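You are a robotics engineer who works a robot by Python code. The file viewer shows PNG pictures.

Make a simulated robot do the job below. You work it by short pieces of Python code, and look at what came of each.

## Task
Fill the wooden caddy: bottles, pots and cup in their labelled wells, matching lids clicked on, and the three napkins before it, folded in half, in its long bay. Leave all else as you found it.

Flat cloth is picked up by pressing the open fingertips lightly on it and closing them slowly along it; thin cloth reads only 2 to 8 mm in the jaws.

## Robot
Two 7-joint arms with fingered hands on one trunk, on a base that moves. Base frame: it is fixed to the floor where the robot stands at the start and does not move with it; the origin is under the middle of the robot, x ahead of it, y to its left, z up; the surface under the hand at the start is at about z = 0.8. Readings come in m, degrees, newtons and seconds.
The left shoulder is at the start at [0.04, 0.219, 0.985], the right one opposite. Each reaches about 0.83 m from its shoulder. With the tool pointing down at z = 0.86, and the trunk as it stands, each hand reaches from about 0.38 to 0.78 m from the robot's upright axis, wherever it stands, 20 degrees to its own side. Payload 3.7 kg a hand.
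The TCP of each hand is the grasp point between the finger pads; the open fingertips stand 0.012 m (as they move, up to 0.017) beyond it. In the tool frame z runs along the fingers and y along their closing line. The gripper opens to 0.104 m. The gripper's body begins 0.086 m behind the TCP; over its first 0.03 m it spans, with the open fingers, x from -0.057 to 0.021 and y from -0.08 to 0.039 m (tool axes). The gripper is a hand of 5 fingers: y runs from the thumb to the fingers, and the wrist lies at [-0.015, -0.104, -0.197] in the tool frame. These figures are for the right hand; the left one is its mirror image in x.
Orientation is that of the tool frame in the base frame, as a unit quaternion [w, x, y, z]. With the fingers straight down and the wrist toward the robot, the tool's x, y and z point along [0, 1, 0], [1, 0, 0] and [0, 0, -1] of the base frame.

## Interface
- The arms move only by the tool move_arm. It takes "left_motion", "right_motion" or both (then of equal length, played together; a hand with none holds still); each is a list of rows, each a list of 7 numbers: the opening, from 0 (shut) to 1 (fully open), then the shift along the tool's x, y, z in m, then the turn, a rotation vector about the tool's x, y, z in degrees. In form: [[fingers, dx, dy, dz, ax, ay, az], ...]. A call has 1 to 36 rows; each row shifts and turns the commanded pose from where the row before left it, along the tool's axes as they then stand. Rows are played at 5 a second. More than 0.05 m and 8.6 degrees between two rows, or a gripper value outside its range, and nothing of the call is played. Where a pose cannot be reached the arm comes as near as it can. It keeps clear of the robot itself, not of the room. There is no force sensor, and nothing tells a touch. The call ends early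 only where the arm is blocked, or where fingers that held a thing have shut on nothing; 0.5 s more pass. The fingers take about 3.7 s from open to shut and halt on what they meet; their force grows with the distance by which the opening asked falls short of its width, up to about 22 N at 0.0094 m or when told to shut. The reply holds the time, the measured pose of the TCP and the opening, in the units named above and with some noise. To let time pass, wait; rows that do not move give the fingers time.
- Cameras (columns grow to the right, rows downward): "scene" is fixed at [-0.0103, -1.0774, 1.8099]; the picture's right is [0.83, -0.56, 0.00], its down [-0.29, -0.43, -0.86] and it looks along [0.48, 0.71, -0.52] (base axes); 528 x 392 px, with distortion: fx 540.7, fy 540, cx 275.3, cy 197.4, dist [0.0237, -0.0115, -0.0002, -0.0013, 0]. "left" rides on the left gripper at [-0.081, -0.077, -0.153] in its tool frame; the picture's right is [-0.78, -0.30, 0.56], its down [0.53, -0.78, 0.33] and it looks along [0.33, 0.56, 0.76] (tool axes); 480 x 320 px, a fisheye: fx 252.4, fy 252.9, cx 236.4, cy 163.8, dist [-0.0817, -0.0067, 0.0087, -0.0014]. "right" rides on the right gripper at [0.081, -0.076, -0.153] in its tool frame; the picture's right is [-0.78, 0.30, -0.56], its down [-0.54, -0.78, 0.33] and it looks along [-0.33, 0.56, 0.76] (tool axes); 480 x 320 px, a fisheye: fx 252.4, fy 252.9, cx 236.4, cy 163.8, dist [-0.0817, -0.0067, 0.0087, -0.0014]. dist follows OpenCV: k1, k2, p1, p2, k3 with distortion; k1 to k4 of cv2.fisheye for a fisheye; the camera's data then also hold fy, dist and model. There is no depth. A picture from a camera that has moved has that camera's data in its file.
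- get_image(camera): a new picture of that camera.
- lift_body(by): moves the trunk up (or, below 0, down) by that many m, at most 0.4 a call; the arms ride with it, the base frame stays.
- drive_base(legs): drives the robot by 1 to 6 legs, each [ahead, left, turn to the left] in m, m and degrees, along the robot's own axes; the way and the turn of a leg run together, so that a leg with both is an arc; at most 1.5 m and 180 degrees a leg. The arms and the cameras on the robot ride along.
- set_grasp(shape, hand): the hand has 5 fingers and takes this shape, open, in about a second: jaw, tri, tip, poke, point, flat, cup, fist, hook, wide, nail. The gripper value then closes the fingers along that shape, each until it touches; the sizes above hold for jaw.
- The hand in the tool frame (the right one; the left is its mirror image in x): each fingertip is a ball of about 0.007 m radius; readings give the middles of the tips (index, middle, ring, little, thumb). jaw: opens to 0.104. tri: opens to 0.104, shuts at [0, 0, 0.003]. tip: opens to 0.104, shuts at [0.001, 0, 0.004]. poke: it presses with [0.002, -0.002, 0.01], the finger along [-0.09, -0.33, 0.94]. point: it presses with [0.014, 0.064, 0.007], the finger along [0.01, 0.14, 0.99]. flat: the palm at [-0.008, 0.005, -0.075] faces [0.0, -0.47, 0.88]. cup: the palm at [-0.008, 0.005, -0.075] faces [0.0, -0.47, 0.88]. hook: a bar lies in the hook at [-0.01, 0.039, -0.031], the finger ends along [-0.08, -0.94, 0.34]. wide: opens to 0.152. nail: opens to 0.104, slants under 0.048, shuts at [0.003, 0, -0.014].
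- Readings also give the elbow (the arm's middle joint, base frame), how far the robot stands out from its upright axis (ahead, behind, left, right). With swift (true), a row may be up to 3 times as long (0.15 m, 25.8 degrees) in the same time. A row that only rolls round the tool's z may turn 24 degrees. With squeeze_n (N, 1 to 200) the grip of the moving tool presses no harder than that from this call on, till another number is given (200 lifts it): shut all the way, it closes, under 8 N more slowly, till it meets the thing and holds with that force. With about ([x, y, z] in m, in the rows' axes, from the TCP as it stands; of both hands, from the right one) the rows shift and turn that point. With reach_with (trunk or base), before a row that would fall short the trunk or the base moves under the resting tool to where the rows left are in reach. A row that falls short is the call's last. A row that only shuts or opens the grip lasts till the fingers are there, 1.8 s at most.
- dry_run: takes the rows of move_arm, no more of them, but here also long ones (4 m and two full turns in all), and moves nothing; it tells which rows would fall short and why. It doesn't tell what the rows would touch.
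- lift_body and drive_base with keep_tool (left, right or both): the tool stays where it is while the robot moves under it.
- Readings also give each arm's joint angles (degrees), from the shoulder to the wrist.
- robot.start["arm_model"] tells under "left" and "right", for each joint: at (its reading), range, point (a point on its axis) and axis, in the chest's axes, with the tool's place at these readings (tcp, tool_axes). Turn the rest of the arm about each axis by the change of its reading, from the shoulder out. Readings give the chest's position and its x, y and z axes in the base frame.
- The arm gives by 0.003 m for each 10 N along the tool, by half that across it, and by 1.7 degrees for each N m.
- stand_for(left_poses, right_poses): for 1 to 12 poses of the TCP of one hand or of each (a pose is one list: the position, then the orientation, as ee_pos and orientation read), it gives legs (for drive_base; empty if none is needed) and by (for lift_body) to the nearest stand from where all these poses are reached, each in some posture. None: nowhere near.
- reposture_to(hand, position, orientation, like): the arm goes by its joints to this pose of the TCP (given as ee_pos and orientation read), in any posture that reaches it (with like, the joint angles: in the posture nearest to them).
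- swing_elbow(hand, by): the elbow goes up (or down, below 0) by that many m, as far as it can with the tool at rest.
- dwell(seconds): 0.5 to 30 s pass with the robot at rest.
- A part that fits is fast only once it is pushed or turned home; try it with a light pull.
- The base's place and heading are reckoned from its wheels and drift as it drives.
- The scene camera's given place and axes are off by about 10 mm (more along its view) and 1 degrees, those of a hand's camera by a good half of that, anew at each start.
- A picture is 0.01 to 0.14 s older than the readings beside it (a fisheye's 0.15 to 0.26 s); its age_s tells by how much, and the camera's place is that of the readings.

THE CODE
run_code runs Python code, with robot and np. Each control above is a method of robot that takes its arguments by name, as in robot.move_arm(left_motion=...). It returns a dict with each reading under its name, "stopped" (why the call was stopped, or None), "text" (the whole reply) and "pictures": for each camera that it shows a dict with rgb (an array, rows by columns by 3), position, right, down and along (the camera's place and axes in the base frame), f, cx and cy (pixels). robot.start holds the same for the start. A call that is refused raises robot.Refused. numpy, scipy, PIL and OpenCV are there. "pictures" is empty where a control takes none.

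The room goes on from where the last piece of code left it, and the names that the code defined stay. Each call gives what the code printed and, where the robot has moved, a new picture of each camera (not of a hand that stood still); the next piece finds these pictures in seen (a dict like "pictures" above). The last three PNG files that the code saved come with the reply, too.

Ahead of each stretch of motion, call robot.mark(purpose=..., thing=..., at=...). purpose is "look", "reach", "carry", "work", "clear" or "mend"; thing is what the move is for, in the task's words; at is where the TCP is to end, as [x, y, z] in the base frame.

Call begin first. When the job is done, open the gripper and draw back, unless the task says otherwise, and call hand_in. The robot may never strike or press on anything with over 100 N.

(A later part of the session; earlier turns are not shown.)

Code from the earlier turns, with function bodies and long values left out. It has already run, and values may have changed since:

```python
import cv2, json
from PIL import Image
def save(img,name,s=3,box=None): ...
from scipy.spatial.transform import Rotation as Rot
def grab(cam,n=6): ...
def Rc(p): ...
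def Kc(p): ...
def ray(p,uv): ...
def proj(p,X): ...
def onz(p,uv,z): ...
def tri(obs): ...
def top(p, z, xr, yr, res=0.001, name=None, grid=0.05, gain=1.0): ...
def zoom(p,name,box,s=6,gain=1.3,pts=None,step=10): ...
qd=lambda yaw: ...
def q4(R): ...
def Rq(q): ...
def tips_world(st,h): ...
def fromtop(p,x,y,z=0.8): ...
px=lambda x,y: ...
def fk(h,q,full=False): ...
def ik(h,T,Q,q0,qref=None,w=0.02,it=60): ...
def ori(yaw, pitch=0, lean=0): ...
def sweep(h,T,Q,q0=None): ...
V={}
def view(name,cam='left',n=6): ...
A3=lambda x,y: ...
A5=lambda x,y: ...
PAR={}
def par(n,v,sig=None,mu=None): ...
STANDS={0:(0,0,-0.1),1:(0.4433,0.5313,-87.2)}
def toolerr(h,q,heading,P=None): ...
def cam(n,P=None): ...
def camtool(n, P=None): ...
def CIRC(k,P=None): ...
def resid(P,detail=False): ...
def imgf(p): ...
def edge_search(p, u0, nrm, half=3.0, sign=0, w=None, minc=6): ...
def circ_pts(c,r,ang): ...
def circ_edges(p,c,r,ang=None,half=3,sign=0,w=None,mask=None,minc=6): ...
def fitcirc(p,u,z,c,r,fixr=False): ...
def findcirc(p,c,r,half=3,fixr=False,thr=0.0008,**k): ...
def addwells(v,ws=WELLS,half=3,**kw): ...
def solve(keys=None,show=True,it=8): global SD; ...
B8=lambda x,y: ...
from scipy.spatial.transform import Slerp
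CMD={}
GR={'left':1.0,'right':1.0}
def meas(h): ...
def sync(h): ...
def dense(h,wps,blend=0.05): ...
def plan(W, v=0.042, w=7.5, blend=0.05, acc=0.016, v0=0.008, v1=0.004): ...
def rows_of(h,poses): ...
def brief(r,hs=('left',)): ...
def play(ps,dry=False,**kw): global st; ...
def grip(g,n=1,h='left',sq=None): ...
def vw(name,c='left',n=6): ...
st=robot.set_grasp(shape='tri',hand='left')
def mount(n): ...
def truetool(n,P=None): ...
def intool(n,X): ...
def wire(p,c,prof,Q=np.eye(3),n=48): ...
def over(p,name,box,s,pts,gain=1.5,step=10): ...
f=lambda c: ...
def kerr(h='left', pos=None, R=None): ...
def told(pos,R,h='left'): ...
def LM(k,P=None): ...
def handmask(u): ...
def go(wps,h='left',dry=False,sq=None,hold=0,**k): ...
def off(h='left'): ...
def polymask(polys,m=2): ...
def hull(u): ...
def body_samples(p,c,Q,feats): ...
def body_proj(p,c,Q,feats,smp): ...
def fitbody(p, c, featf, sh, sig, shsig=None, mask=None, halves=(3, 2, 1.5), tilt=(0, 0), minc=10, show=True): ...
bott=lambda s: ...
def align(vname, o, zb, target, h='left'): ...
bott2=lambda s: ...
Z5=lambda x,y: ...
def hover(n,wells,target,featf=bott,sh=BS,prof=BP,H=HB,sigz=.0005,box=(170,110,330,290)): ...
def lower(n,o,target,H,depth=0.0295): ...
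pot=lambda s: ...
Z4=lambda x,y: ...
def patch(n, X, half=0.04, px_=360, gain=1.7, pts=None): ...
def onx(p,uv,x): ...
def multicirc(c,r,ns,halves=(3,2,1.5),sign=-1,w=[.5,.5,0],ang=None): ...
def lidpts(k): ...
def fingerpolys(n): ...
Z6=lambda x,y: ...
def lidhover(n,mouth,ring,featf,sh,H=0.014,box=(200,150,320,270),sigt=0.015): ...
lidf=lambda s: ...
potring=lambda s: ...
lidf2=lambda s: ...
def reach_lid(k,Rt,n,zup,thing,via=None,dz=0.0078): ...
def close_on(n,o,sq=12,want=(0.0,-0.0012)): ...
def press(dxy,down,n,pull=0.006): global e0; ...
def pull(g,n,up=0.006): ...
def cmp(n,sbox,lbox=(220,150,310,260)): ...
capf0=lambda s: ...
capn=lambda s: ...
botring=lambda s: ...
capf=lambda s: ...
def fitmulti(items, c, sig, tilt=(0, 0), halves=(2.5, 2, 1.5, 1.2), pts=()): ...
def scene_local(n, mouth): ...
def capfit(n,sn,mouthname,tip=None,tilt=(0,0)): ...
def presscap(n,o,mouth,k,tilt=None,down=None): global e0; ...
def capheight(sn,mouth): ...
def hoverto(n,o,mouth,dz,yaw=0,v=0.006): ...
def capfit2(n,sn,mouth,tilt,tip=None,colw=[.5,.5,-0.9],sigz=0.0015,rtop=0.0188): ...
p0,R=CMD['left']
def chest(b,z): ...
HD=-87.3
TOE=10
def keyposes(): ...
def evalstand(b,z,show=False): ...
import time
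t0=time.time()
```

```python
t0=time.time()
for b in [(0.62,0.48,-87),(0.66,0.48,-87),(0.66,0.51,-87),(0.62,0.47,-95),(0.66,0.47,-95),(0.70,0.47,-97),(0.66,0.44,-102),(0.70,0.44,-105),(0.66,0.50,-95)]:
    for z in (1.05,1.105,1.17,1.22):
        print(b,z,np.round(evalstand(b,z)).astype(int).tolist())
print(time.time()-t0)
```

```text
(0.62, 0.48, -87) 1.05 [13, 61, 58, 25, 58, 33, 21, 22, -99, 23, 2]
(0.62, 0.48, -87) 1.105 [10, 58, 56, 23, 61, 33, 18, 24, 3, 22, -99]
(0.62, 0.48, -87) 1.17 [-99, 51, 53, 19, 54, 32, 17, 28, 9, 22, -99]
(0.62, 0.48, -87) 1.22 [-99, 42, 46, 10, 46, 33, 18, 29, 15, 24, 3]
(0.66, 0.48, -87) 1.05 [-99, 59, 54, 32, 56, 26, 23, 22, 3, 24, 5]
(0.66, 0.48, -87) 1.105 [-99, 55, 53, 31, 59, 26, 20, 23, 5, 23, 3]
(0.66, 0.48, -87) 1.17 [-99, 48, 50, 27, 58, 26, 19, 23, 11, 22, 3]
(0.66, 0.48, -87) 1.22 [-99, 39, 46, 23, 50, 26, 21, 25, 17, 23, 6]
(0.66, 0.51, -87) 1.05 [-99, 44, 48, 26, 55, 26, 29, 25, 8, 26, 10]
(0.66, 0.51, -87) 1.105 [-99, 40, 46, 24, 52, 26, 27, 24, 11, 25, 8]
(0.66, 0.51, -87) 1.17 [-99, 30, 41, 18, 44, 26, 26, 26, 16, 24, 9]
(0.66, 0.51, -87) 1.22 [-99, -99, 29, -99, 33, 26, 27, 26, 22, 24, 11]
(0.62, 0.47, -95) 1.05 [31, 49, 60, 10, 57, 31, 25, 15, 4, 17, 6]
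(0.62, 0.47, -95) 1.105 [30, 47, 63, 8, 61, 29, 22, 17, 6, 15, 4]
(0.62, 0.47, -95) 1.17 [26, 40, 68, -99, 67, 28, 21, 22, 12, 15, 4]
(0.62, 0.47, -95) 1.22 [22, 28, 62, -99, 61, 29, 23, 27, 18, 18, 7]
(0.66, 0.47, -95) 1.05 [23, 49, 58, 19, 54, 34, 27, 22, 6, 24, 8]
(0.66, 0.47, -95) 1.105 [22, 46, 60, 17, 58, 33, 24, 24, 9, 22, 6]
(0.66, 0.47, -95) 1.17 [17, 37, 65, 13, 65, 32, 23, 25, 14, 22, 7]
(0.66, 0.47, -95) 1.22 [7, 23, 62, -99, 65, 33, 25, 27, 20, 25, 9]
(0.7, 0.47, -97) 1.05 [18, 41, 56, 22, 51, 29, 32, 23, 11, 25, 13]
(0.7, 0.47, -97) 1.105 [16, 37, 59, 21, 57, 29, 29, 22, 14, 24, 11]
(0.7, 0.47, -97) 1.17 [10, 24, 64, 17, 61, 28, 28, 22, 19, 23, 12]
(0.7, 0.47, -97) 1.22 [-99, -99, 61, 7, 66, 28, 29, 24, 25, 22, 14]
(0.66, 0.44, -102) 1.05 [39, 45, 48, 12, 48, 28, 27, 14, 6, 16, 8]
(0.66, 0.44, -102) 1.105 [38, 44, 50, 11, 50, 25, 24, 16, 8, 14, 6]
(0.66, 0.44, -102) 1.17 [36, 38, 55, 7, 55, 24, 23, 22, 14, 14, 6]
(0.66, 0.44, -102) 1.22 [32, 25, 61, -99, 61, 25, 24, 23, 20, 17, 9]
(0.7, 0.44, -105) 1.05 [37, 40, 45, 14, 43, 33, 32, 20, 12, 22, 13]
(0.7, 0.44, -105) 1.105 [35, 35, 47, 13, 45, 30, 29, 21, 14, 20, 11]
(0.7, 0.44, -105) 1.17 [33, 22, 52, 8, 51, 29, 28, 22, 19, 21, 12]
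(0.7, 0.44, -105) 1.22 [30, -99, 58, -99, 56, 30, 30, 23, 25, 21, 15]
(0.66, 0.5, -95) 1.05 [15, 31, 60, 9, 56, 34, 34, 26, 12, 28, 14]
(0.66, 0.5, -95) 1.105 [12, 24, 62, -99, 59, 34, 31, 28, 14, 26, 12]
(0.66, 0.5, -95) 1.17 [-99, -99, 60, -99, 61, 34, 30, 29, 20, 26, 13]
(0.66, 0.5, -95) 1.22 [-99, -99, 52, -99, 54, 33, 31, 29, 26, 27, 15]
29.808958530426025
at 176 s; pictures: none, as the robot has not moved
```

```python
sync('right')
def emu(b,z,W):
    c2,A2=chest(b,z);c1=np.array(st['chest position']);A1=np.array(st['chest axes']).T;M=A1@A2.T
    a={h+'_motion':rows_of(h,[(c1+M@(np.array(p)-c2),M@R,g) for p,R,g in W[h]]) for h in W}
    return robot.dry_run(**a)['text']
def pair(c,z,sep=0.195,toe=10,hd=HD,pitch=0,g=0.6):
    u=np.array([np.cos(np.radians(hd+90)),np.sin(np.radians(hd+90)),0]);c=np.array([c[0],c[1],z])
    return {'left':(c+u*sep/2,ori(hd,pitch)@Rot.from_euler('z',toe,degrees=True).as_matrix(),g),'right':(c-u*sep/2,ori(hd,pitch)@Rot.from_euler('z',-toe,degrees=True).as_matrix(),g)}
def seq(L): return {h:[x[h] for x in L] for h in ('left','right')}
p=pair((0.48,-0.2),0.9);print([np.degrees(np.arctan2(p[h][1][1,1],p[h][1][0,1])) for h in p])
B=(0.66,0.47,-95)
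for sep,toe in ((0.2,0),(0.2,5),(0.2,10),(0.2,15),(0.18,10),(0.18,15),(0.18,20)):
    print(sep,toe,emu(B,1.105,seq([pair((0.6,-0.15),0.98,0.3,toe),pair((0.6,-0.2),0.9,sep,toe),pair((0.6,-0.2),0.81,sep,toe)])))
```

```text
[np.float64(-97.3), np.float64(-77.30000000000001)]
0.2 0 every row is in reach
left fingertips at the last pose, as now bent (base frame): [[0.569, -0.154, 0.806], [0.586, -0.151, 0.806], [0.595, -0.112, 0.865], [0.606, -0.108, 0.872], [0.566, -0.093, 0.807]]
right fingertips at the last pose, as now bent (base frame): [[0.392, -0.214, 0.808], [0.375, -0.218, 0.807], [0.359, -0.221, 0.811], [0.344, -0.222, 0.83], [0.365, -0.1, 0.809]]
0.2 5 every row is in reach
left fingertips at the last pose, as now bent (base frame): [[0.566, -0.154, 0.806], [0.584, -0.152, 0.806], [0.596, -0.114, 0.865], [0.607, -0.111, 0.872], [0.569, -0.092, 0.807]]
right fingertips at the last pose, as now bent (base frame): [[0.397, -0.212, 0.808], [0.381, -0.218, 0.807], [0.364, -0.222, 0.811], [0.349, -0.224, 0.83], [0.36, -0.101, 0.809]]
0.2 10 every row is in reach
left fingertips at the last pose, as now bent (base frame): [[0.563, -0.153, 0.806], [0.581, -0.153, 0.806], [0.597, -0.116, 0.865], [0.608, -0.114, 0.872], [0.572, -0.092, 0.807]]
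right fingertips at the last pose, as now bent (base frame): [[0.401, -0.21, 0.808], [0.386, -0.217, 0.807], [0.37, -0.223, 0.811], [0.355, -0.227, 0.83], [0.355, -0.103, 0.809]]
0.2 15 every row is in reach
left fingertips at the last pose, as now bent (base frame): [[0.561, -0.152, 0.806], [0.579, -0.154, 0.806], [0.597, -0.118, 0.865], [0.609, -0.117, 0.872], [0.574, -0.092, 0.807]]
right fingertips at the last pose, as now bent (base frame): [[0.406, -0.208, 0.808], [0.391, -0.216, 0.807], [0.376, -0.223, 0.811], [0.361, -0.228, 0.83], [0.35, -0.105, 0.809]]
0.18 10 every row is in reach
left fingertips at the last pose, as now bent (base frame): [[0.553, -0.155, 0.806], [0.571, -0.155, 0.806], [0.587, -0.118, 0.865], [0.598, -0.116, 0.872], [0.562, -0.094, 0.807]]
right fingertips at the last pose, as now bent (base frame): [[0.411, -0.209, 0.808], [0.396, -0.215, 0.807], [0.38, -0.221, 0.811], [0.365, -0.225, 0.83], [0.365, -0.101, 0.809]]
0.18 15 every row is in reach
left fingertips at the last pose, as now bent (base frame): [[0.551, -0.154, 0.806], [0.569, -0.156, 0.806], [0.588, -0.12, 0.865], [0.599, -0.119, 0.872], [0.565, -0.094, 0.807]]
right fingertips at the last pose, as now bent (base frame): [[0.416, -0.206, 0.808], [0.401, -0.214, 0.807], [0.386, -0.222, 0.811], [0.371, -0.226, 0.83], [0.36, -0.103, 0.809]]
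0.18 20 every row is in reach
left fingertips at the last pose, as now bent (base frame): [[0.548, -0.153, 0.806], [0.566, -0.156, 0.806], [0.588, -0.122, 0.865], [0.599, -0.122, 0.872], [0.567, -0.095, 0.807]]
right fingertips at the last pose, as now bent (base frame): [[0.42, -0.203, 0.808], [0.406, -0.213, 0.807], [0.391, -0.221, 0.811], [0.377, -0.227, 0.83], [0.356, -0.105, 0.809]]
at 176 s; pictures: scene
```

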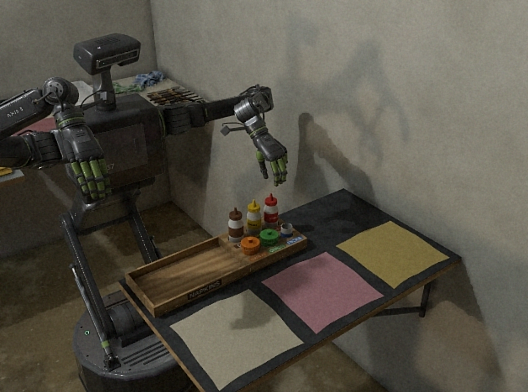

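```python
def emu1(b,z,W): return '\n'.join(l for l in emu(b,z,W).split('\n') if 'fingertips' not in l)
for sep,toe in ((0.18,0),(0.17,0),(0.16,0),(0.16,5),(0.14,0),(0.08,0)):
    print(sep,toe,emu1(B,1.105,seq([pair((0.6,-0.15),0.98,0.3,toe),pair((0.6,-0.2),0.9,sep,toe),pair((0.6,-0.2),0.81,sep,toe)])))
S=cam('S52');pl=cam('L52')['position'];pr=cam('R52')['position']
print(proj(S,np.array([pl,pr])),np.linalg.norm(pl-S['position']))
zoom(V['S52'],'z.png',(205,90,305,200),8,2.0)
```

```text
0.18 0 every row is in reach
0.17 0 every row is in reach
0.16 0 every row is in reach
0.16 5 every row is in reach
0.14 0 every row is in reach
0.08 0 every row is in reach
[[228.1469 136.7783]
 [103.9307 108.7876]] 1.6445345113452268
at 176 s; pictures: scene, z.png
```

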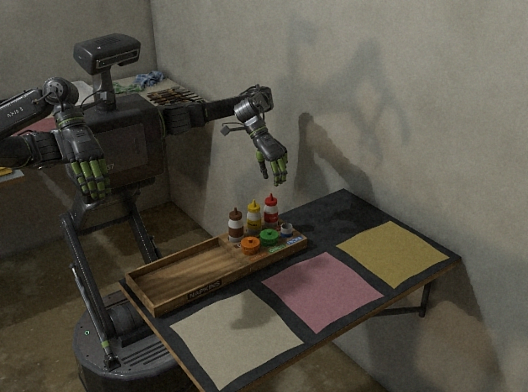

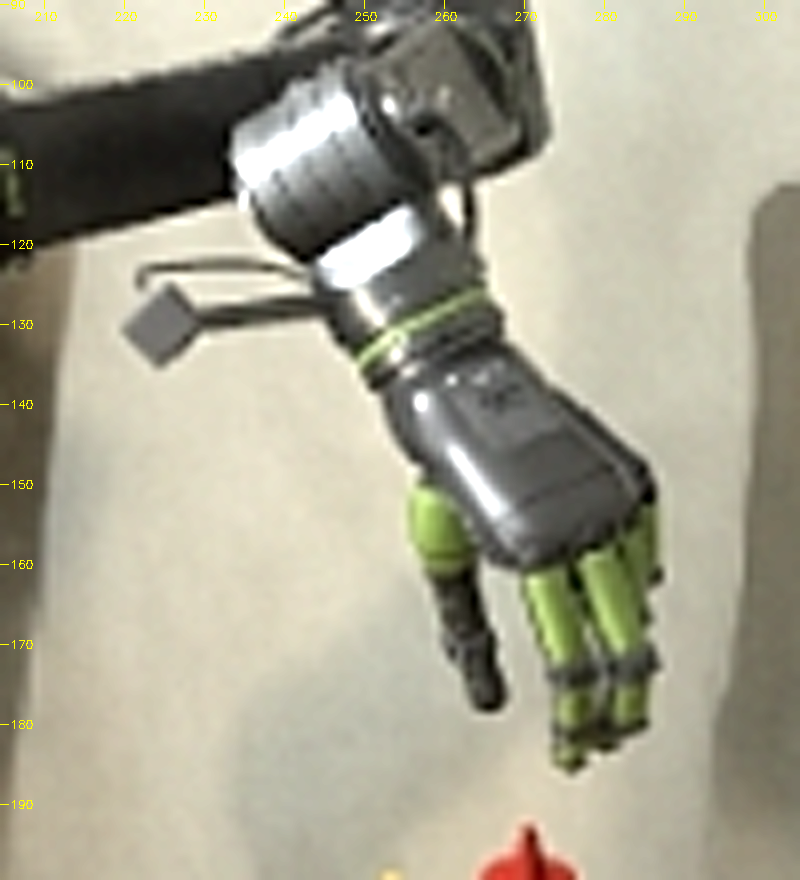

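```python
def pair(c,z,sep=0.205,toe=(3,3),lean=(5,5),hd=HD,pitch=0,g=0.6):
    u=np.array([np.cos(np.radians(hd+90)),np.sin(np.radians(hd+90)),0]);c=np.array([c[0],c[1],z]);Rz=lambda a:Rot.from_euler('z',a,degrees=True).as_matrix()
    return {'left':(c+u*sep/2,ori(hd-toe[0],pitch,-lean[0]),g),'right':(c-u*sep/2,ori(hd+toe[1],pitch,lean[1]),g)}
def camgap(p):
    a=p['left'][0]+p['left'][1]@np.array([-0.088,-0.088,-0.168]);b=p['right'][0]+p['right'][1]@np.array([0.088,-0.088,-0.168]);return np.linalg.norm(a-b)
BH=-86.0
def bay(y,z,pitch=0,g=0): return pair((0.468-(y-0.06)*0.07,y),z,toe=(0,0),lean=(0,13),hd=BH,pitch=pitch,g=g)
print(camgap(pair((.5,-.2),.8)),camgap(bay(0.1,0.83,15)))
def trial(c,pitch): return [pair(c,0.95),pair(c,0.81),pair(c,0.93),pair((0.5,-0.13),0.93),bay(-0.02,0.92),bay(0.04,0.875,pitch/2),bay(0.095,0.83,pitch),bay(0.115,0.84,pitch),bay(0.115,0.88,pitch),bay(0.0,0.93)]
for B in [(0.62,0.48,-90),(0.63,0.47,-95),(0.66,0.47,-95),(0.64,0.49,-93)]:
    for z in (1.105,1.15):
        for nm,c in (('b',(0.482,-0.206)),('p',(0.776,-0.184))):
            print(B,z,nm,emu1(B,z,seq(trial(c,12)))[:330])
top(cam('S52'),0.8352,(0.28,0.9),(-0.08,0.22),res=0.0005,name='t.png',gain=1.5)
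top(cam('R52'),0.8352,(0.28,0.9),(-0.08,0.22),res=0.0005,name='t2.png',gain=1.5)
```

```text
0.06836534187913053 0.06470213141602874
(0.62, 0.48, -90) 1.105 b right hand would fall short: row 9 (row 9: joint 4 at its end (1 is at the shoulder); short by 0.017 m and 0.0 degrees; another posture of the arm reaches the last pose; with reach_with the robot looks for a place from which the rows are in reach)
(0.62, 0.48, -90) 1.105 p right hand would fall short: row 9 (row 9: joint 4 at its end (1 is at the shoulder); short by 0.017 m and 0.0 degrees; another posture of the arm reaches the last pose; with reach_with the robot looks for a place from which the rows are in reach)
(0.62, 0.48, -90) 1.15 b every row is in reach
(0.62, 0.48, -90) 1.15 p every row is in reach
(0.63, 0.47, -95) 1.105 b every row is in reach
(0.63, 0.47, -95) 1.105 p every row is in reach
(0.63, 0.47, -95) 1.15 b every row is in reach
(0.63, 0.47, -95) 1.15 p every row is in reach
(0.66, 0.47, -95) 1.105 b every row is in reach
(0.66, 0.47, -95) 1.105 p every row is in reach
(0.66, 0.47, -95) 1.15 b every row is in reach
(0.66, 0.47, -95) 1.15 p every row is in reach
(0.64, 0.49, -93) 1.105 b every row is in reach
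(0.64, 0.49, -93) 1.105 p every row is in reach
(0.64, 0.49, -93) 1.15 b every row is in reach
(0.64, 0.49, -93) 1.15 p every row is in reach
at 176 s; pictures: scene, t.png, t2.png
```

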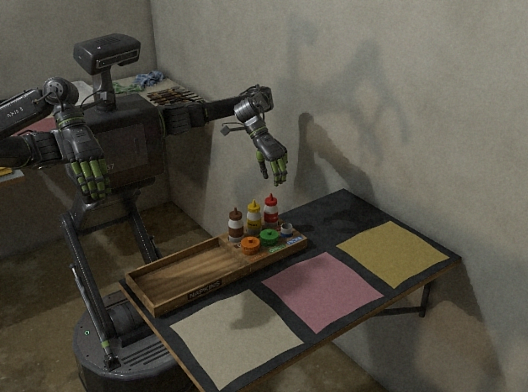

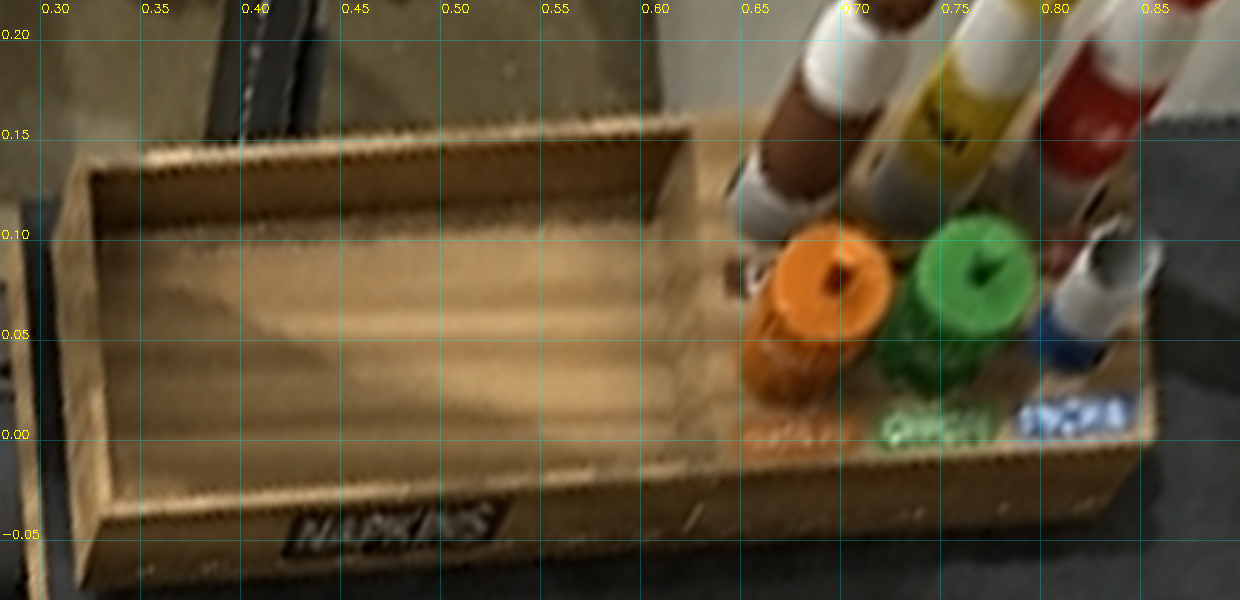

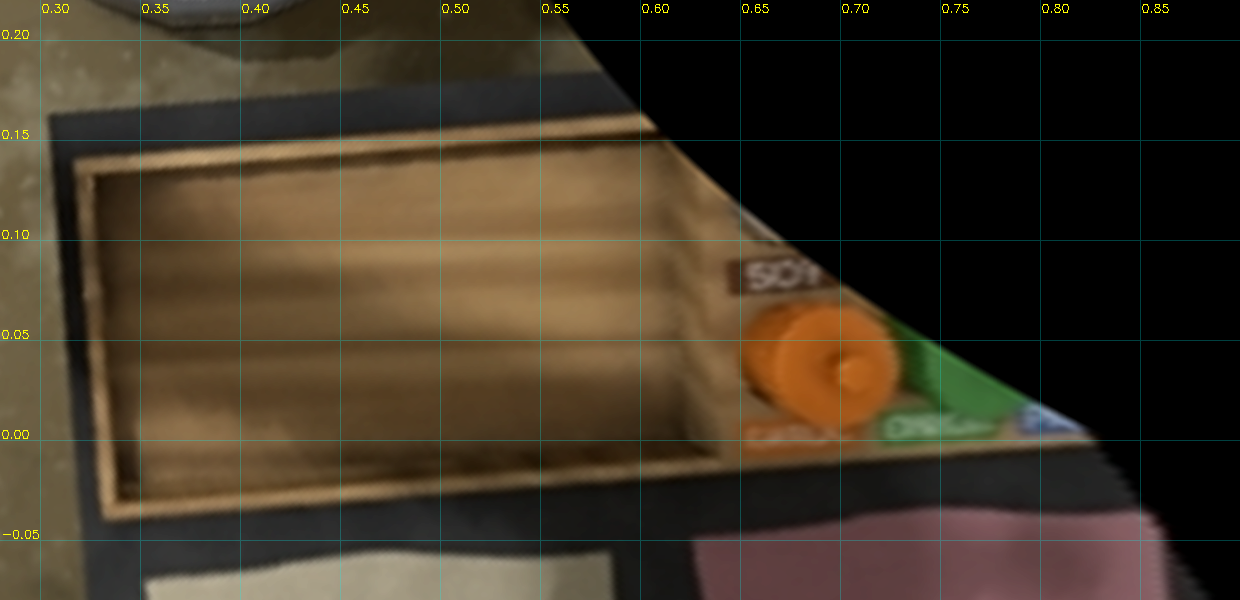

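```python
B=(0.64,0.475,-95.0)
c2,A2=chest(B,1.105);c1=np.array(st['chest position']);A1=np.array(st['chest axes']).T;M=A1@A2.T
pre=pair((0.482,-0.19),0.94,sep=0.225,g=0.68)
W={h:(c1+M@(pre[h][0]-c2),M@pre[h][1],0.68) for h in pre}
print({h:W[h][0] for h in W})
robot.mark(purpose="reach", thing="beige napkin", at=[float(x) for x in pre['left'][0]])
st=robot.set_grasp(shape='tri',hand='right');GR['right']=1.0;sync('right')
pl,Rl=CMD['left'];pr,Rr=CMD['right']
mid=lambda a,b,f:Slerp([0,1],Rot.from_matrix([a,b]))(f).as_matrix()
ps=plan({'left':[((0.62,-0.03,1.0),mid(Rl,W['left'][1],0.55),0.68),W['left']],'right':[(pr*0.45+W['right'][0]*0.55,mid(Rr,W['right'][1],0.55),0.68),W['right']]},blend=0.1)
print(min(camgap({h:ps[h][i] for h in ps}) for i in range(len(ps['left']))))
play(ps,dry=True)
play(ps,squeeze_n=15)
print(st['left_elbow'],st['right_elbow'],st['stands out'])
```

```text
{'left': array([ 0.4868, -0.1286,  0.9395]), 'right': array([ 0.2655, -0.1693,  0.9396])}
0.08837506112522478
12 rows: every row is in reach
left fingertips at the last pose, as now bent (base frame): [[0.481, -0.16, 0.937], [0.499, -0.158, 0.935], [0.515, -0.118, 0.993], [0.526, -0.115, 0.999], [0.482, -0.098, 0.937]]
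right fingertips at the last pose, as now bent (base frame): [[0.287, -0.223, 0.938], [0.271, -0.228, 0.936], [0.235, -0.169, 0.99], [0.224, -0.169, 0.992], [0.252, -0.111, 0.938]]
t 180.4 stopped None {"left joints allow a turn about the tool's z of": [80.0, -50.0], "right joints allow a turn about the tool's z of": [80.0, -40.0]}
left [ 0.4871 -0.1294  0.9405] err mm [ 0.3 -0.8  1. ] deg [0.05 0.02 0.02] w 0.0688 elbow [0.7159, 0.1859, 1.1228] q [93.3, 11.1, -89.1, 63.4, 62.2, -69.7, 63.6]
right [ 0.2654 -0.1686  0.94  ] err mm [-0.1  0.7  0.4] deg [-0.18 -0.02  0.01] w 0.0715 elbow [0.082, 0.193, 1.1161] q [91.9, 32.5, -86.9, 59.7, 82.0, -57.5, 20.0]
[0.7159, 0.1859, 1.1228] [0.082, 0.193, 1.1161] [0.76, 0.38, 0.33, 0.44]
at 180 s; pictures: scene, right, left
```

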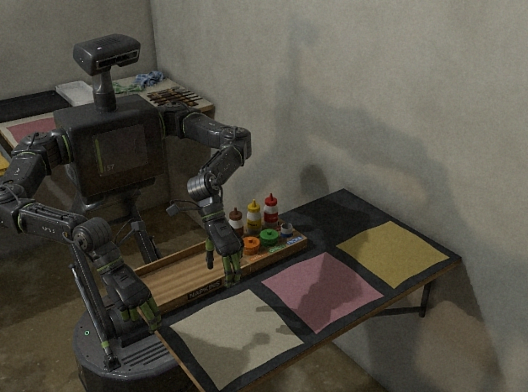

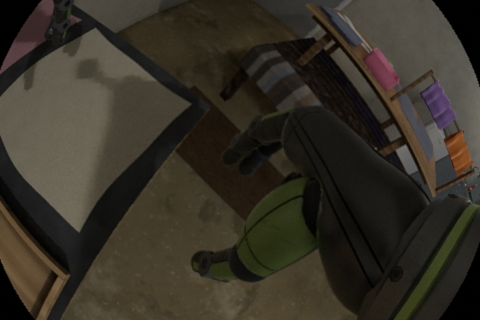

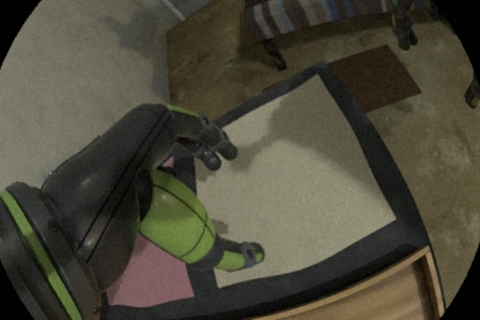

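```python
L=vw('L53','left',8);Rr_=vw('R53','right',8);S=vw('S53','scene',8)
ZT=0.7973;ZC=0.8352
def showlm(n,keys,file,scale=2,gain=1.8):
    c=cam(n);im=np.clip(V[n]['rgb'].astype(float)*gain,0,255).astype(np.uint8);im=cv2.resize(im,None,fx=scale,fy=scale,interpolation=cv2.INTER_CUBIC)
    for k in keys:
        z=ZC if k[0]=='c' else ZT+0.002;u=proj(c,np.array([[*PAR[k][:2],z]]))[0]
        if 0<u[0]<im.shape[1]/scale and 0<u[1]<im.shape[0]/scale:
            q=tuple(int(round((x+.5)*scale-.5)) for x in u);cv2.circle(im,q,2,(255,0,0),-1);cv2.putText(im,k,(q[0]+6,q[1]-6),0,0.45,(0,255,255),1)
    Image.fromarray(im).save(file)
LM=[k for k in PAR if k[0] in 'bpyc' and len(k)==3]
a=top(L,ZT+0.002,(0.3,0.7),(-0.38,0.0),res=0.0005,gain=1.8);b=top(Rr_,ZT+0.002,(0.3,0.7),(-0.38,0.0),res=0.0005,gain=1.8)
Image.fromarray(np.hstack([a,b])).save('t.png')
```

```text
at 180 s; pictures: t.png
```

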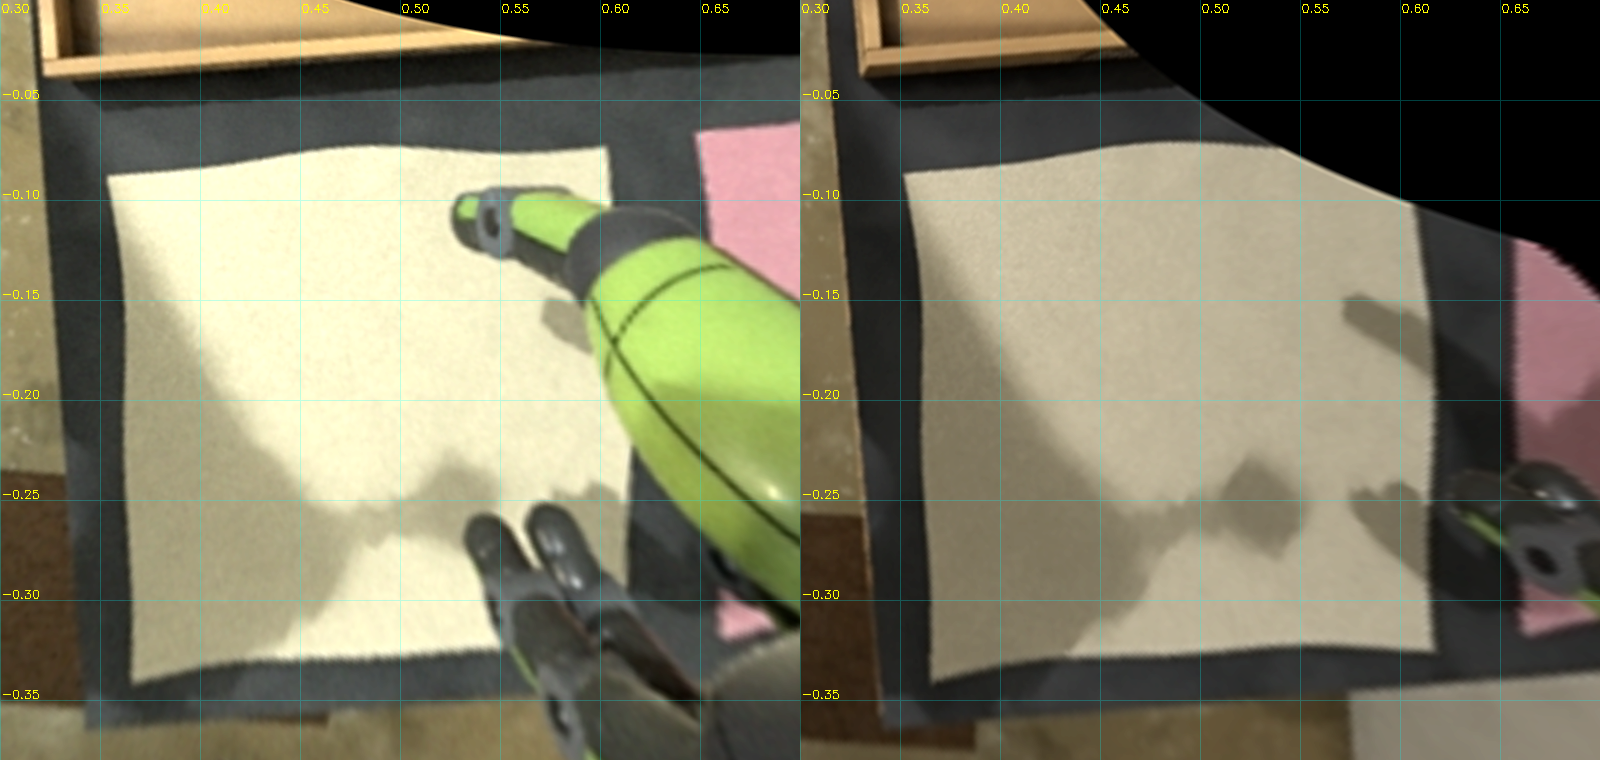

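```python
b0=np.array(st['robot x, y, heading']);d=np.array(B[:2])-b0[:2];th=B[2]-b0[2]
rot2=lambda a:np.array([[np.cos(np.radians(a)),-np.sin(np.radians(a))],[np.sin(np.radians(a)),np.cos(np.radians(a))]])
v=rot2(-th/2)@rot2(-b0[2])@d
print(v,th)
robot.mark(purpose="reach", thing="beige napkin", at=[float(x) for x in pre['left'][0]])
st=robot.drive_base(legs=[[float(v[0]),float(v[1]),float(th)]])
print(st['text'])
```

```text
[0.0525 0.1978] -7.799999999999997
time: 182.6
left_ee_pos: [0.5984, -0.1866, 0.9398]
left_orientation: [-0.001, 0.999, -0.003, -0.044]
left_width: 0.0688
left_shape: tri
left_fingertips: [[-0.0092, 0.0416, 0.0045], [0.0086, 0.0422, 0.0046], [0.0258, -0.0067, -0.0543], [0.0353, -0.0089, -0.0621], [0.0003, -0.0425, 0.0037]]
left_joint angles: [93.2, 11.1, -89.1, 63.4, 62.2, -69.6, 63.6]
left_elbow: [0.868, 0.0951, 1.1231]
right_ee_pos: [0.3732, -0.1955, 0.9403]
right_orientation: [-0.001, 0.998, 0.05, 0.043]
right_width: 0.0715
right_shape: tri
right_fingertips: [[0.0091, 0.0421, 0.0041], [-0.0073, 0.0422, 0.0045], [-0.0256, -0.0069, -0.0542], [-0.0352, -0.0084, -0.0629], [0.0005, -0.0436, 0.0031]]
right_joint angles: [91.9, 32.4, -86.9, 59.6, 82.0, -57.5, 19.9]
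right_elbow: [0.2409, 0.188, 1.1159]
trunk travel left (down, up): [-0.342, 0.129]
robot x, y, heading: [0.6421, 0.4695, -95.1]
stands out: [0.76, 0.38, 0.33, 0.44]
chest position: [0.6396, 0.4676, 1.1045]
chest axes: [[-0.0893, -0.996, -0.0034], [0.996, -0.0893, 0.0007], [-0.001, -0.0033, 1.0]]
at 183 s; pictures: scene, right, left
```

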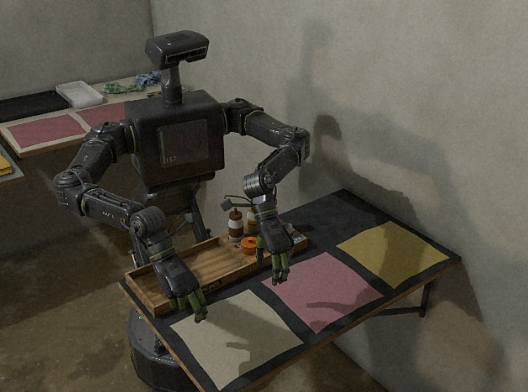

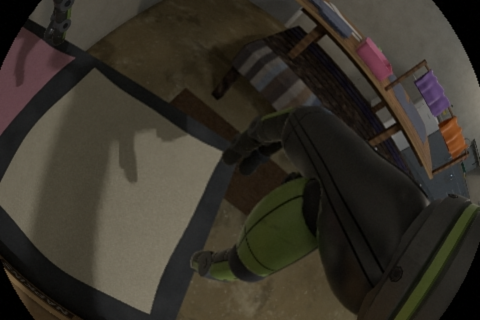

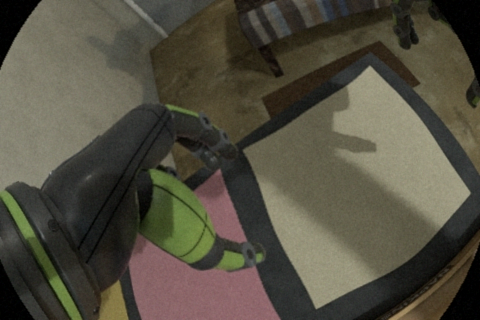

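```python
STANDS[2]=tuple(st['robot x, y, heading']);STAND=2;par('stand2',np.zeros(3),[.02,.02,.03])
sync('left');sync('right');GR['left']=GR['right']=0.68
L=vw('L54','left',8);Rr_=vw('R54','right',8);S=vw('S54','scene',8)
a=top(L,ZT+0.002,(0.3,0.7),(-0.38,0.0),res=0.0005,gain=1.8);b=top(Rr_,ZT+0.002,(0.3,0.7),(-0.38,0.0),res=0.0005,gain=1.8)
Image.fromarray(np.hstack([a,b])).save('t.png')
```

```text
at 183 s; pictures: t.png
```

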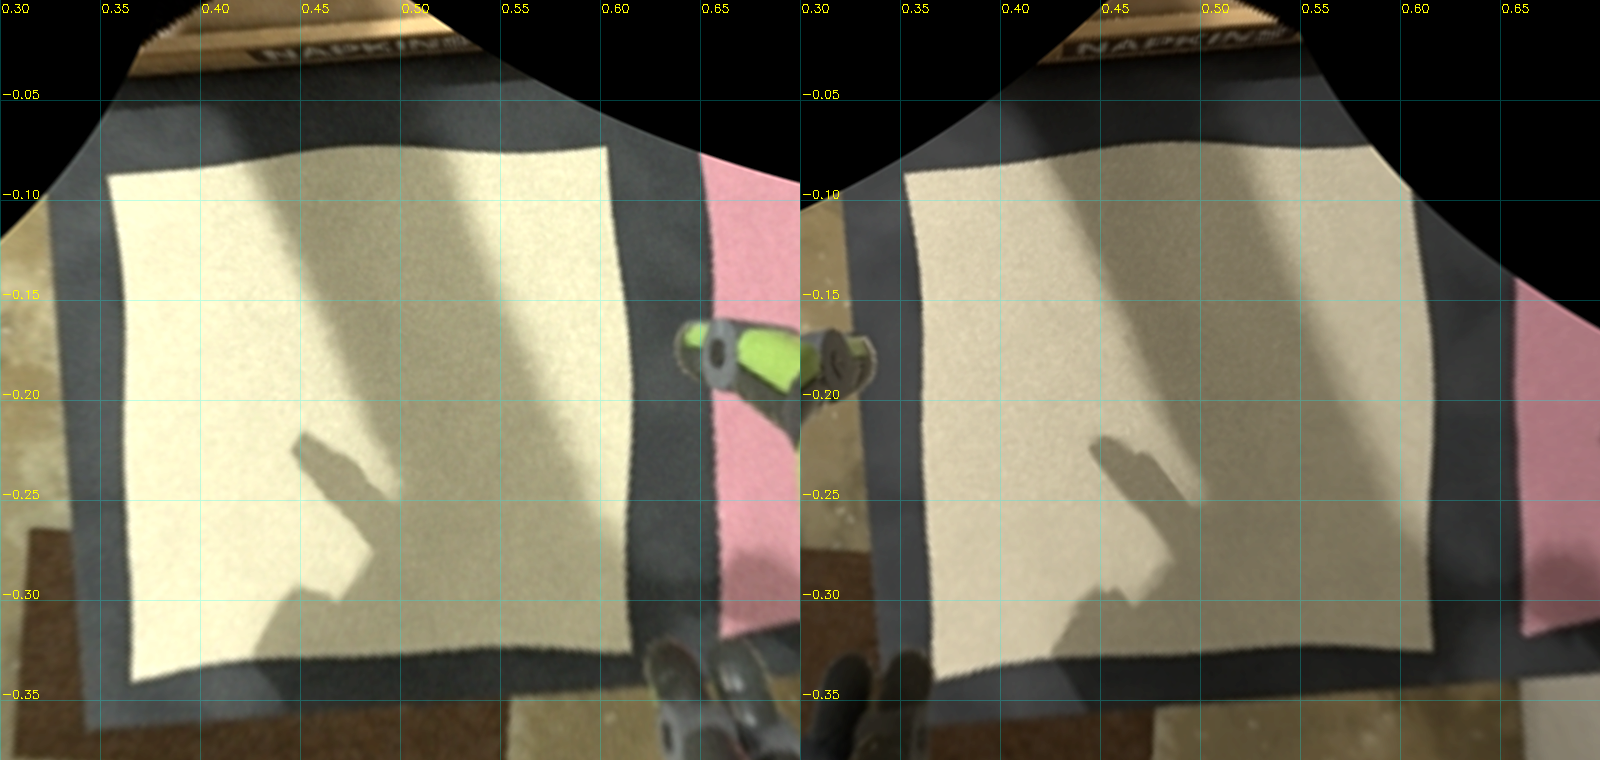

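```python
def tl(p): return {h:(*told(p[h][0],p[h][1],h),p[h][2]) for h in p}
def go2(L,dry=False,sq=None,hold=0,**k):
    ps=plan(seq(L),**k)
    for h in ps: ps[h]+=[ps[h][-1]]*hold
    g=min(camgap({h:ps[h][i] for h in ps}) for i in range(len(ps['left'])));print('camgap',round(g,4),'rows',len(ps['left']))
    assert g>0.055
    return play(ps,dry,**({} if sq is None else {'squeeze_n':sq}))
def tipsw():
    for h in ('left','right'):
        p,R=meas(h);t=np.array(st[h+'_fingertips']);print(h,'w',st[h+'_width'],'tool',t[[0,1,4]].tolist(),'z',np.round((p+t@R.T)[[0,1,4],2],4))
cb=(0.489,-0.205)
PB=lambda z,g=0.68:tl(pair(cb,z,sep=0.208,hd=-86.8,pitch=1.0,g=g))
t=PB(0.816);print({h:t[h][0] for h in t})
robot.mark(purpose="reach", thing="beige napkin", at=[float(x) for x in t['left'][0]])
go2([PB(0.86),PB(0.816)],v=0.03,hold=1)
tipsw()
```

```text
{'left': array([ 0.5932, -0.1986,  0.814 ]), 'right': array([ 0.3865, -0.2106,  0.816 ])}
camgap 0.0702 rows 7
t 184.3 stopped None {"left joints allow a turn about the tool's z of": [60.0, -40.0], "right joints allow a turn about the tool's z of": [70.0, -30.0]}
left [ 0.5933 -0.1984  0.8134] err mm [ 0.1  0.2 -0.6] deg [ 0.14 -0.09 -0.26] w 0.0688 elbow [0.848, 0.098, 1.059] q [81.8, 7.3, -94.9, 55.8, 53.4, -57.4, 67.9]
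right [ 0.3863 -0.2103  0.8156] err mm [-0.2  0.3 -0.4] deg [ 0.26 -0.03 -0.2 ] w 0.0715 elbow [0.267, 0.176, 1.0549] q [79.9, 27.0, -88.6, 51.1, 79.1, -44.1, 17.6]
left w 0.0688 tool [[-0.0092, 0.0416, 0.0045], [0.0086, 0.0422, 0.0046], [0.0003, -0.0425, 0.0037]] z [0.8104 0.8089 0.8089]
right w 0.0715 tool [[0.0091, 0.0421, 0.0041], [-0.0073, 0.0422, 0.0045], [0.0005, -0.0436, 0.0031]] z [0.8129 0.811  0.812 ]
at 184 s; pictures: scene, right, left
```

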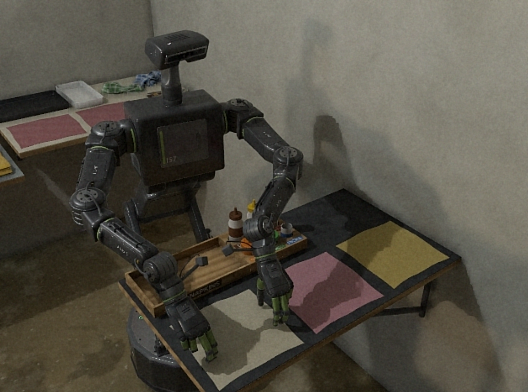

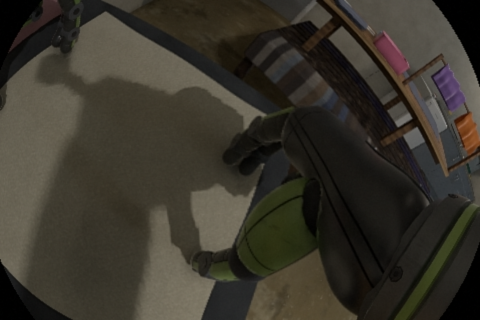

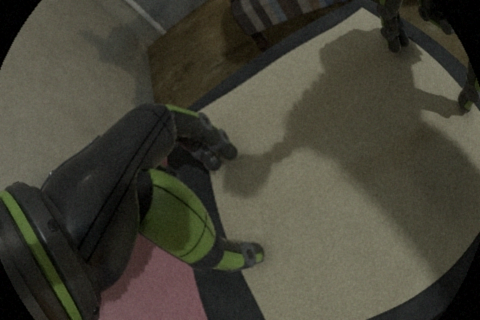

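```python
def rel(d,g=None):
    d=d if isinstance(d,dict) else {'left':d,'right':d}
    return {h:(CMD[h][0]+np.array(d[h],float),CMD[h][1],GR[h] if g is None else g) for h in ('left','right')}
go2([rel((0,0,-0.0045))],v=0.003,hold=1)
tipsw()
```

```text
camgap 0.0702 rows 3
t 185.2 stopped None {"left joints allow a turn about the tool's z of": [60.0, -40.0], "right joints allow a turn about the tool's z of": [70.0, -30.0]}
left [ 0.593  -0.1984  0.8099] err mm [-0.2  0.2  0.4] deg [ 0.14 -0.09 -0.26] w 0.0688 elbow [0.847, 0.0979, 1.057] q [81.5, 7.2, -95.0, 55.4, 53.1, -57.1, 68.0]
right [ 0.3862 -0.2105  0.8126] err mm [-0.3  0.1  1.1] deg [ 0.26 -0.03 -0.2 ] w 0.0715 elbow [0.268, 0.1758, 1.053] q [79.6, 26.8, -88.5, 50.6, 79.0, -43.7, 17.3]
left w 0.0688 tool [[-0.0092, 0.0416, 0.0045], [0.0086, 0.0422, 0.0046], [0.0003, -0.0425, 0.0037]] z [0.8069 0.8054 0.8054]
right w 0.0715 tool [[0.0091, 0.0421, 0.0041], [-0.0073, 0.0422, 0.0045], [0.0005, -0.0436, 0.0031]] z [0.8099 0.808  0.809 ]
at 185 s; pictures: scene, left
```

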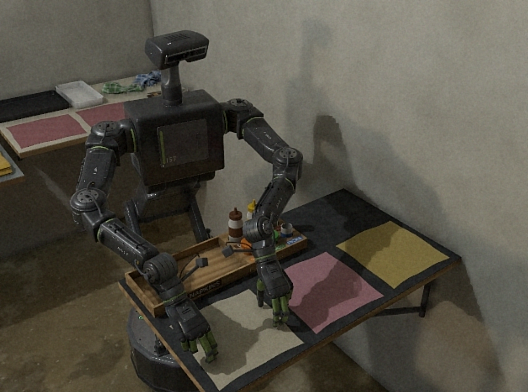

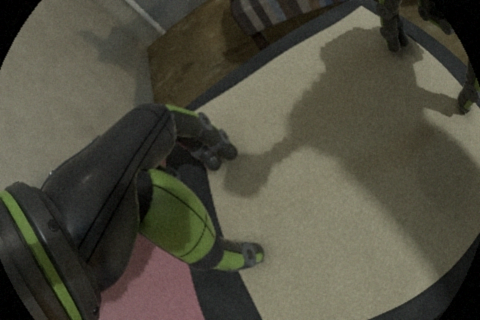

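```python
robot.mark(purpose="work", thing="beige napkin", at=[float(x) for x in CMD['left'][0]])
go2([rel({'left':(0,0,-0.0018),'right':(0,0,-0.0012)})],v=0.003,hold=1)
tipsw()
vw('L55','left',8);vw('R55','right',8)
zoom(V['L55'],'z1.png',(180,90,330,300),4,2.0);zoom(V['R55'],'z2.png',(150,90,300,300),4,2.0)
```

```text
camgap 0.0702 rows 2
t 185.9 stopped None {"left joints allow a turn about the tool's z of": [60.0, -40.0], "right joints allow a turn about the tool's z of": [70.0, -30.0]}
left [ 0.5931 -0.1988  0.8085] err mm [-0.1 -0.2  0.8] deg [ 0.15  0.03 -0.14] w 0.0688 elbow [0.8459, 0.0981, 1.056] q [81.3, 7.0, -94.9, 54.9, 53.1, -56.9, 67.7]
right [ 0.3865 -0.2112  0.8123] err mm [ 0.  -0.6  2. ] deg [ 0.14 -0.03 -0.09] w 0.0715 elbow [0.27, 0.175, 1.053] q [79.5, 26.5, -88.3, 50.0, 79.3, -43.7, 16.8]
left w 0.0688 tool [[-0.0092, 0.0416, 0.0045], [0.0086, 0.0422, 0.0046], [0.0003, -0.0425, 0.0037]] z [0.8055 0.804  0.804 ]
right w 0.0715 tool [[0.0091, 0.0421, 0.0041], [-0.0084, 0.0422, 0.0041], [0.0003, -0.0446, 0.0035]] z [0.8097 0.8081 0.8082]
at 186 s; pictures: scene, z1.png, z2.png
```

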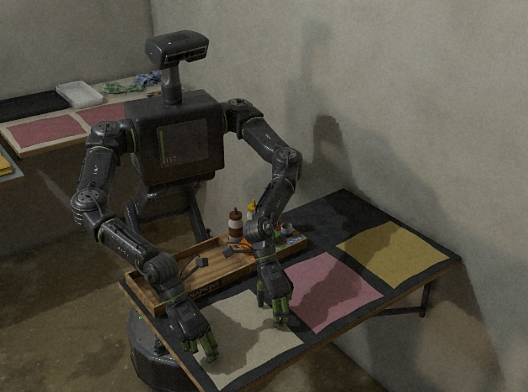

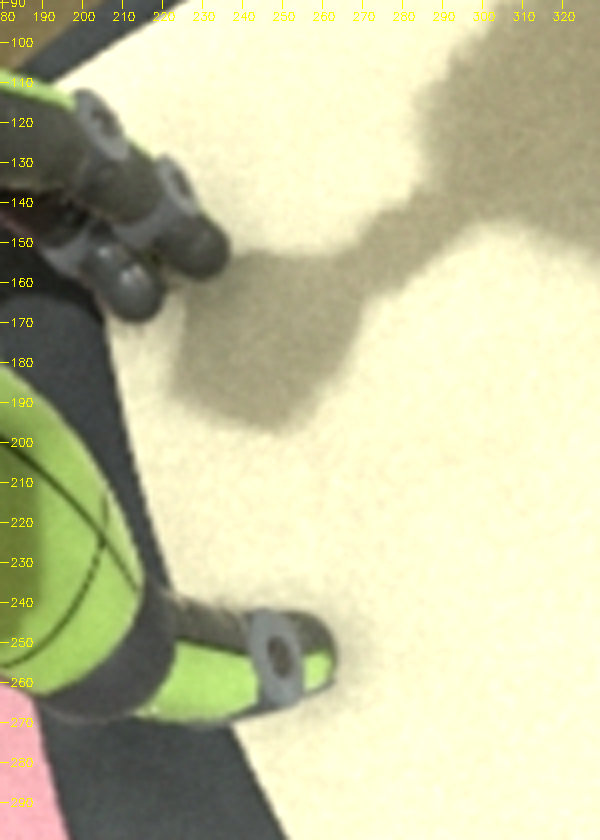

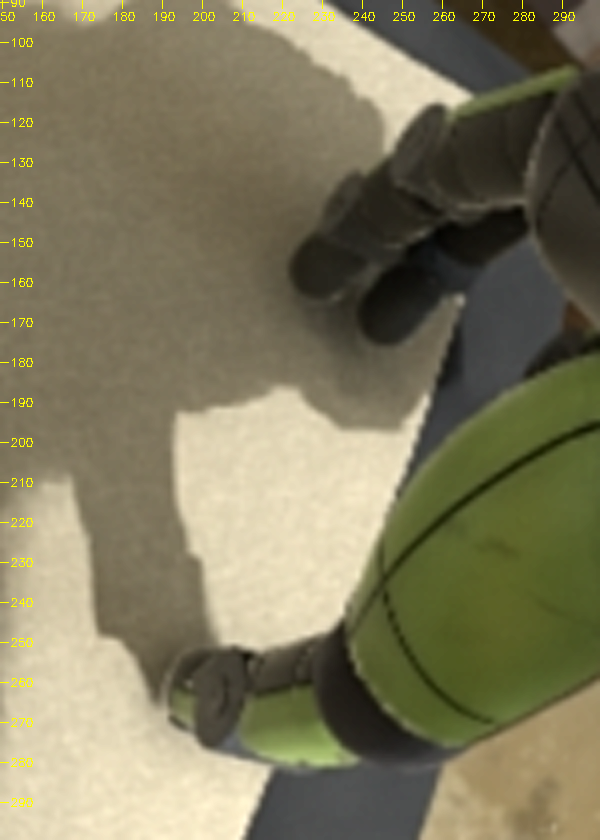

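```python
go2([rel({'left':(0,0,-0.0016),'right':(0,0,0)})],v=0.003,hold=1)
tipsw()
```

```text
camgap 0.0703 rows 2
t 186.5 stopped None {"left joints allow a turn about the tool's z of": [60.0, -40.0], "right joints allow a turn about the tool's z of": [70.0, -30.0]}
left [ 0.593  -0.1991  0.8084] err mm [-0.2 -0.5  2.3] deg [ 0.26  0.03 -0.15] w 0.0695 elbow [0.845, 0.0982, 1.0549] q [81.2, 6.8, -94.9, 54.6, 53.2, -56.8, 67.5]
right [ 0.3865 -0.2111  0.8123] err mm [ 0.  -0.5  2. ] deg [ 0.26 -0.03 -0.2 ] w 0.0715 elbow [0.27, 0.175, 1.053] q [79.5, 26.4, -88.3, 49.9, 79.3, -43.8, 16.7]
left w 0.0695 tool [[-0.0092, 0.0416, 0.0045], [0.0086, 0.0422, 0.0046], [0.0003, -0.0425, 0.0037]] z [0.8053 0.8038 0.804 ]
right w 0.0715 tool [[0.0091, 0.0421, 0.0041], [-0.0084, 0.0422, 0.0041], [0.0003, -0.0446, 0.0035]] z [0.8096 0.808  0.8083]
at 187 s; pictures: scene
```

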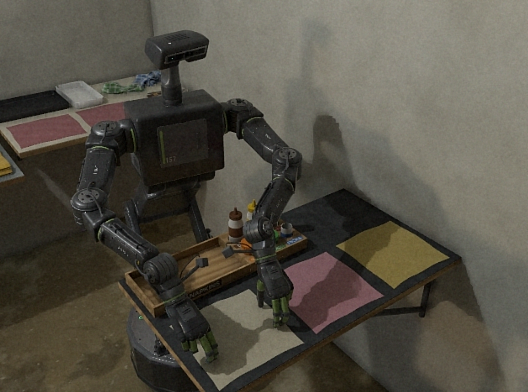

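```python
def close2(g1,step=0.04,sq=None,dz=0):
    n=int(np.ceil(abs(GR['left']-g1)/step-1e-9))
    ps={h:[(CMD[h][0]+np.array([0,0,dz*(i+1)/n]),CMD[h][1],max(0,GR[h]+(g1-GR[h])*(i+1)/n)) for i in range(n)] for h in ('left','right')}
    return play(ps,**({} if sq is None else {'squeeze_n':sq}))
close2(0.32,sq=15)
tipsw()
```

```text
time: 188.1
left_ee_pos: [0.5919, -0.1987, 0.8088]
left_orientation: [0.005, 0.999, -0.003, -0.039]
left_width: 0.0573
left_shape: tri
left_fingertips: [[-0.0097, 0.0349, 0.0046], [0.009, 0.0359, 0.0039], [0.0242, -0.0064, -0.058], [0.0358, -0.0083, -0.0637], [-0.0004, -0.0367, 0.0035]]
left_joint angles: [81.3, 6.7, -94.7, 54.5, 53.5, -57.1, 67.3]
left_elbow: [0.844, 0.098, 1.056]
right_ee_pos: [0.3868, -0.2118, 0.8123]
right_orientation: [0.005, 0.998, 0.054, 0.045]
right_width: 0.0695
right_shape: tri
right_fingertips: [[0.0092, 0.0396, 0.0048], [-0.0089, 0.0398, 0.0039], [-0.0256, -0.0069, -0.0542], [-0.0352, -0.0084, -0.0629], [-0.0004, -0.0451, 0.0035]]
right_joint angles: [79.5, 26.4, -88.2, 50.0, 79.2, -43.7, 16.8]
right_elbow: [0.2701, 0.175, 1.0521]
left joints allow a turn about the tool's z of: [60.0, -40.0]
right joints allow a turn about the tool's z of: [70.0, -30.0]
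trunk travel left (down, up): [-0.343, 0.129]
robot x, y, heading: [0.642, 0.4695, -95.1]
stands out: [0.78, 0.38, 0.31, 0.4]
chest position: [0.6395, 0.4679, 1.105]
chest axes: [[-0.0895, -0.996, -0.003], [0.996, -0.0895, 0.0007], [-0.0009, -0.0029, 1.0]]
stopped in row 1 (right hand): the held thing left the tool; the commanded pose is now the measured one
t 188.1 stopped stopped in row 1 (right hand): the held thing left the tool; the commanded pose is now the measured one {"left joints allow a turn about the tool's z of": [60.0, -40.0], "right joints allow a turn about the tool's z of": [70.0, -30.0], 'stopped in row 1 (right hand)': 'the held thing left the tool; the commanded pose is now the measured one'}
left [ 0.5919 -0.1987  0.8088] err mm [-1.3 -0.1  2.7] deg [ 0.6  -0.09 -0.27] w 0.0573 elbow [0.844, 0.098, 1.056] q [81.3, 6.7, -94.7, 54.5, 53.5, -57.1, 67.3]
right [ 0.3868 -0.2118  0.8123] err mm [ 0.3 -1.2  2. ] deg [ 0.14 -0.03 -0.09] w 0.0695 elbow [0.2701, 0.175, 1.0521] q [79.5, 26.4, -88.2, 50.0, 79.2, -43.7, 16.8]
left w 0.0573 tool [[-0.0097, 0.0349, 0.0046], [0.009, 0.0359, 0.0039], [-0.0004, -0.0367, 0.0035]] z [0.8053 0.8046 0.805 ]
right w 0.0695 tool [[0.0092, 0.0396, 0.0048], [-0.0089, 0.0398, 0.0039], [-0.0004, -0.0451, 0.0035]] z [0.8089 0.8082 0.8081]
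at 188 s; pictures: scene, left
```

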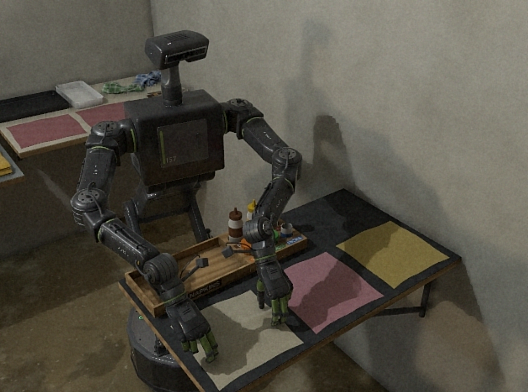

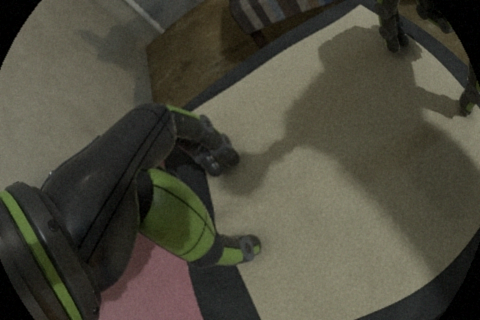

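```python
sync('left');sync('right')
GR['left']=st['left_width']/0.104;GR['right']=st['right_width']/0.104
vw('L56','left',8);vw('R56','right',8);vw('S56','scene',8)
a=np.hstack([V['L55']['rgb'],V['L56']['rgb']]);b=np.hstack([V['R55']['rgb'],V['R56']['rgb']])
Image.fromarray(cv2.resize(np.clip(np.vstack([a,b])*1.6,0,255).astype(np.uint8),None,fx=1.8,fy=1.8,interpolation=cv2.INTER_CUBIC)).save('t.png')
```

```text
at 188 s; pictures: t.png
```

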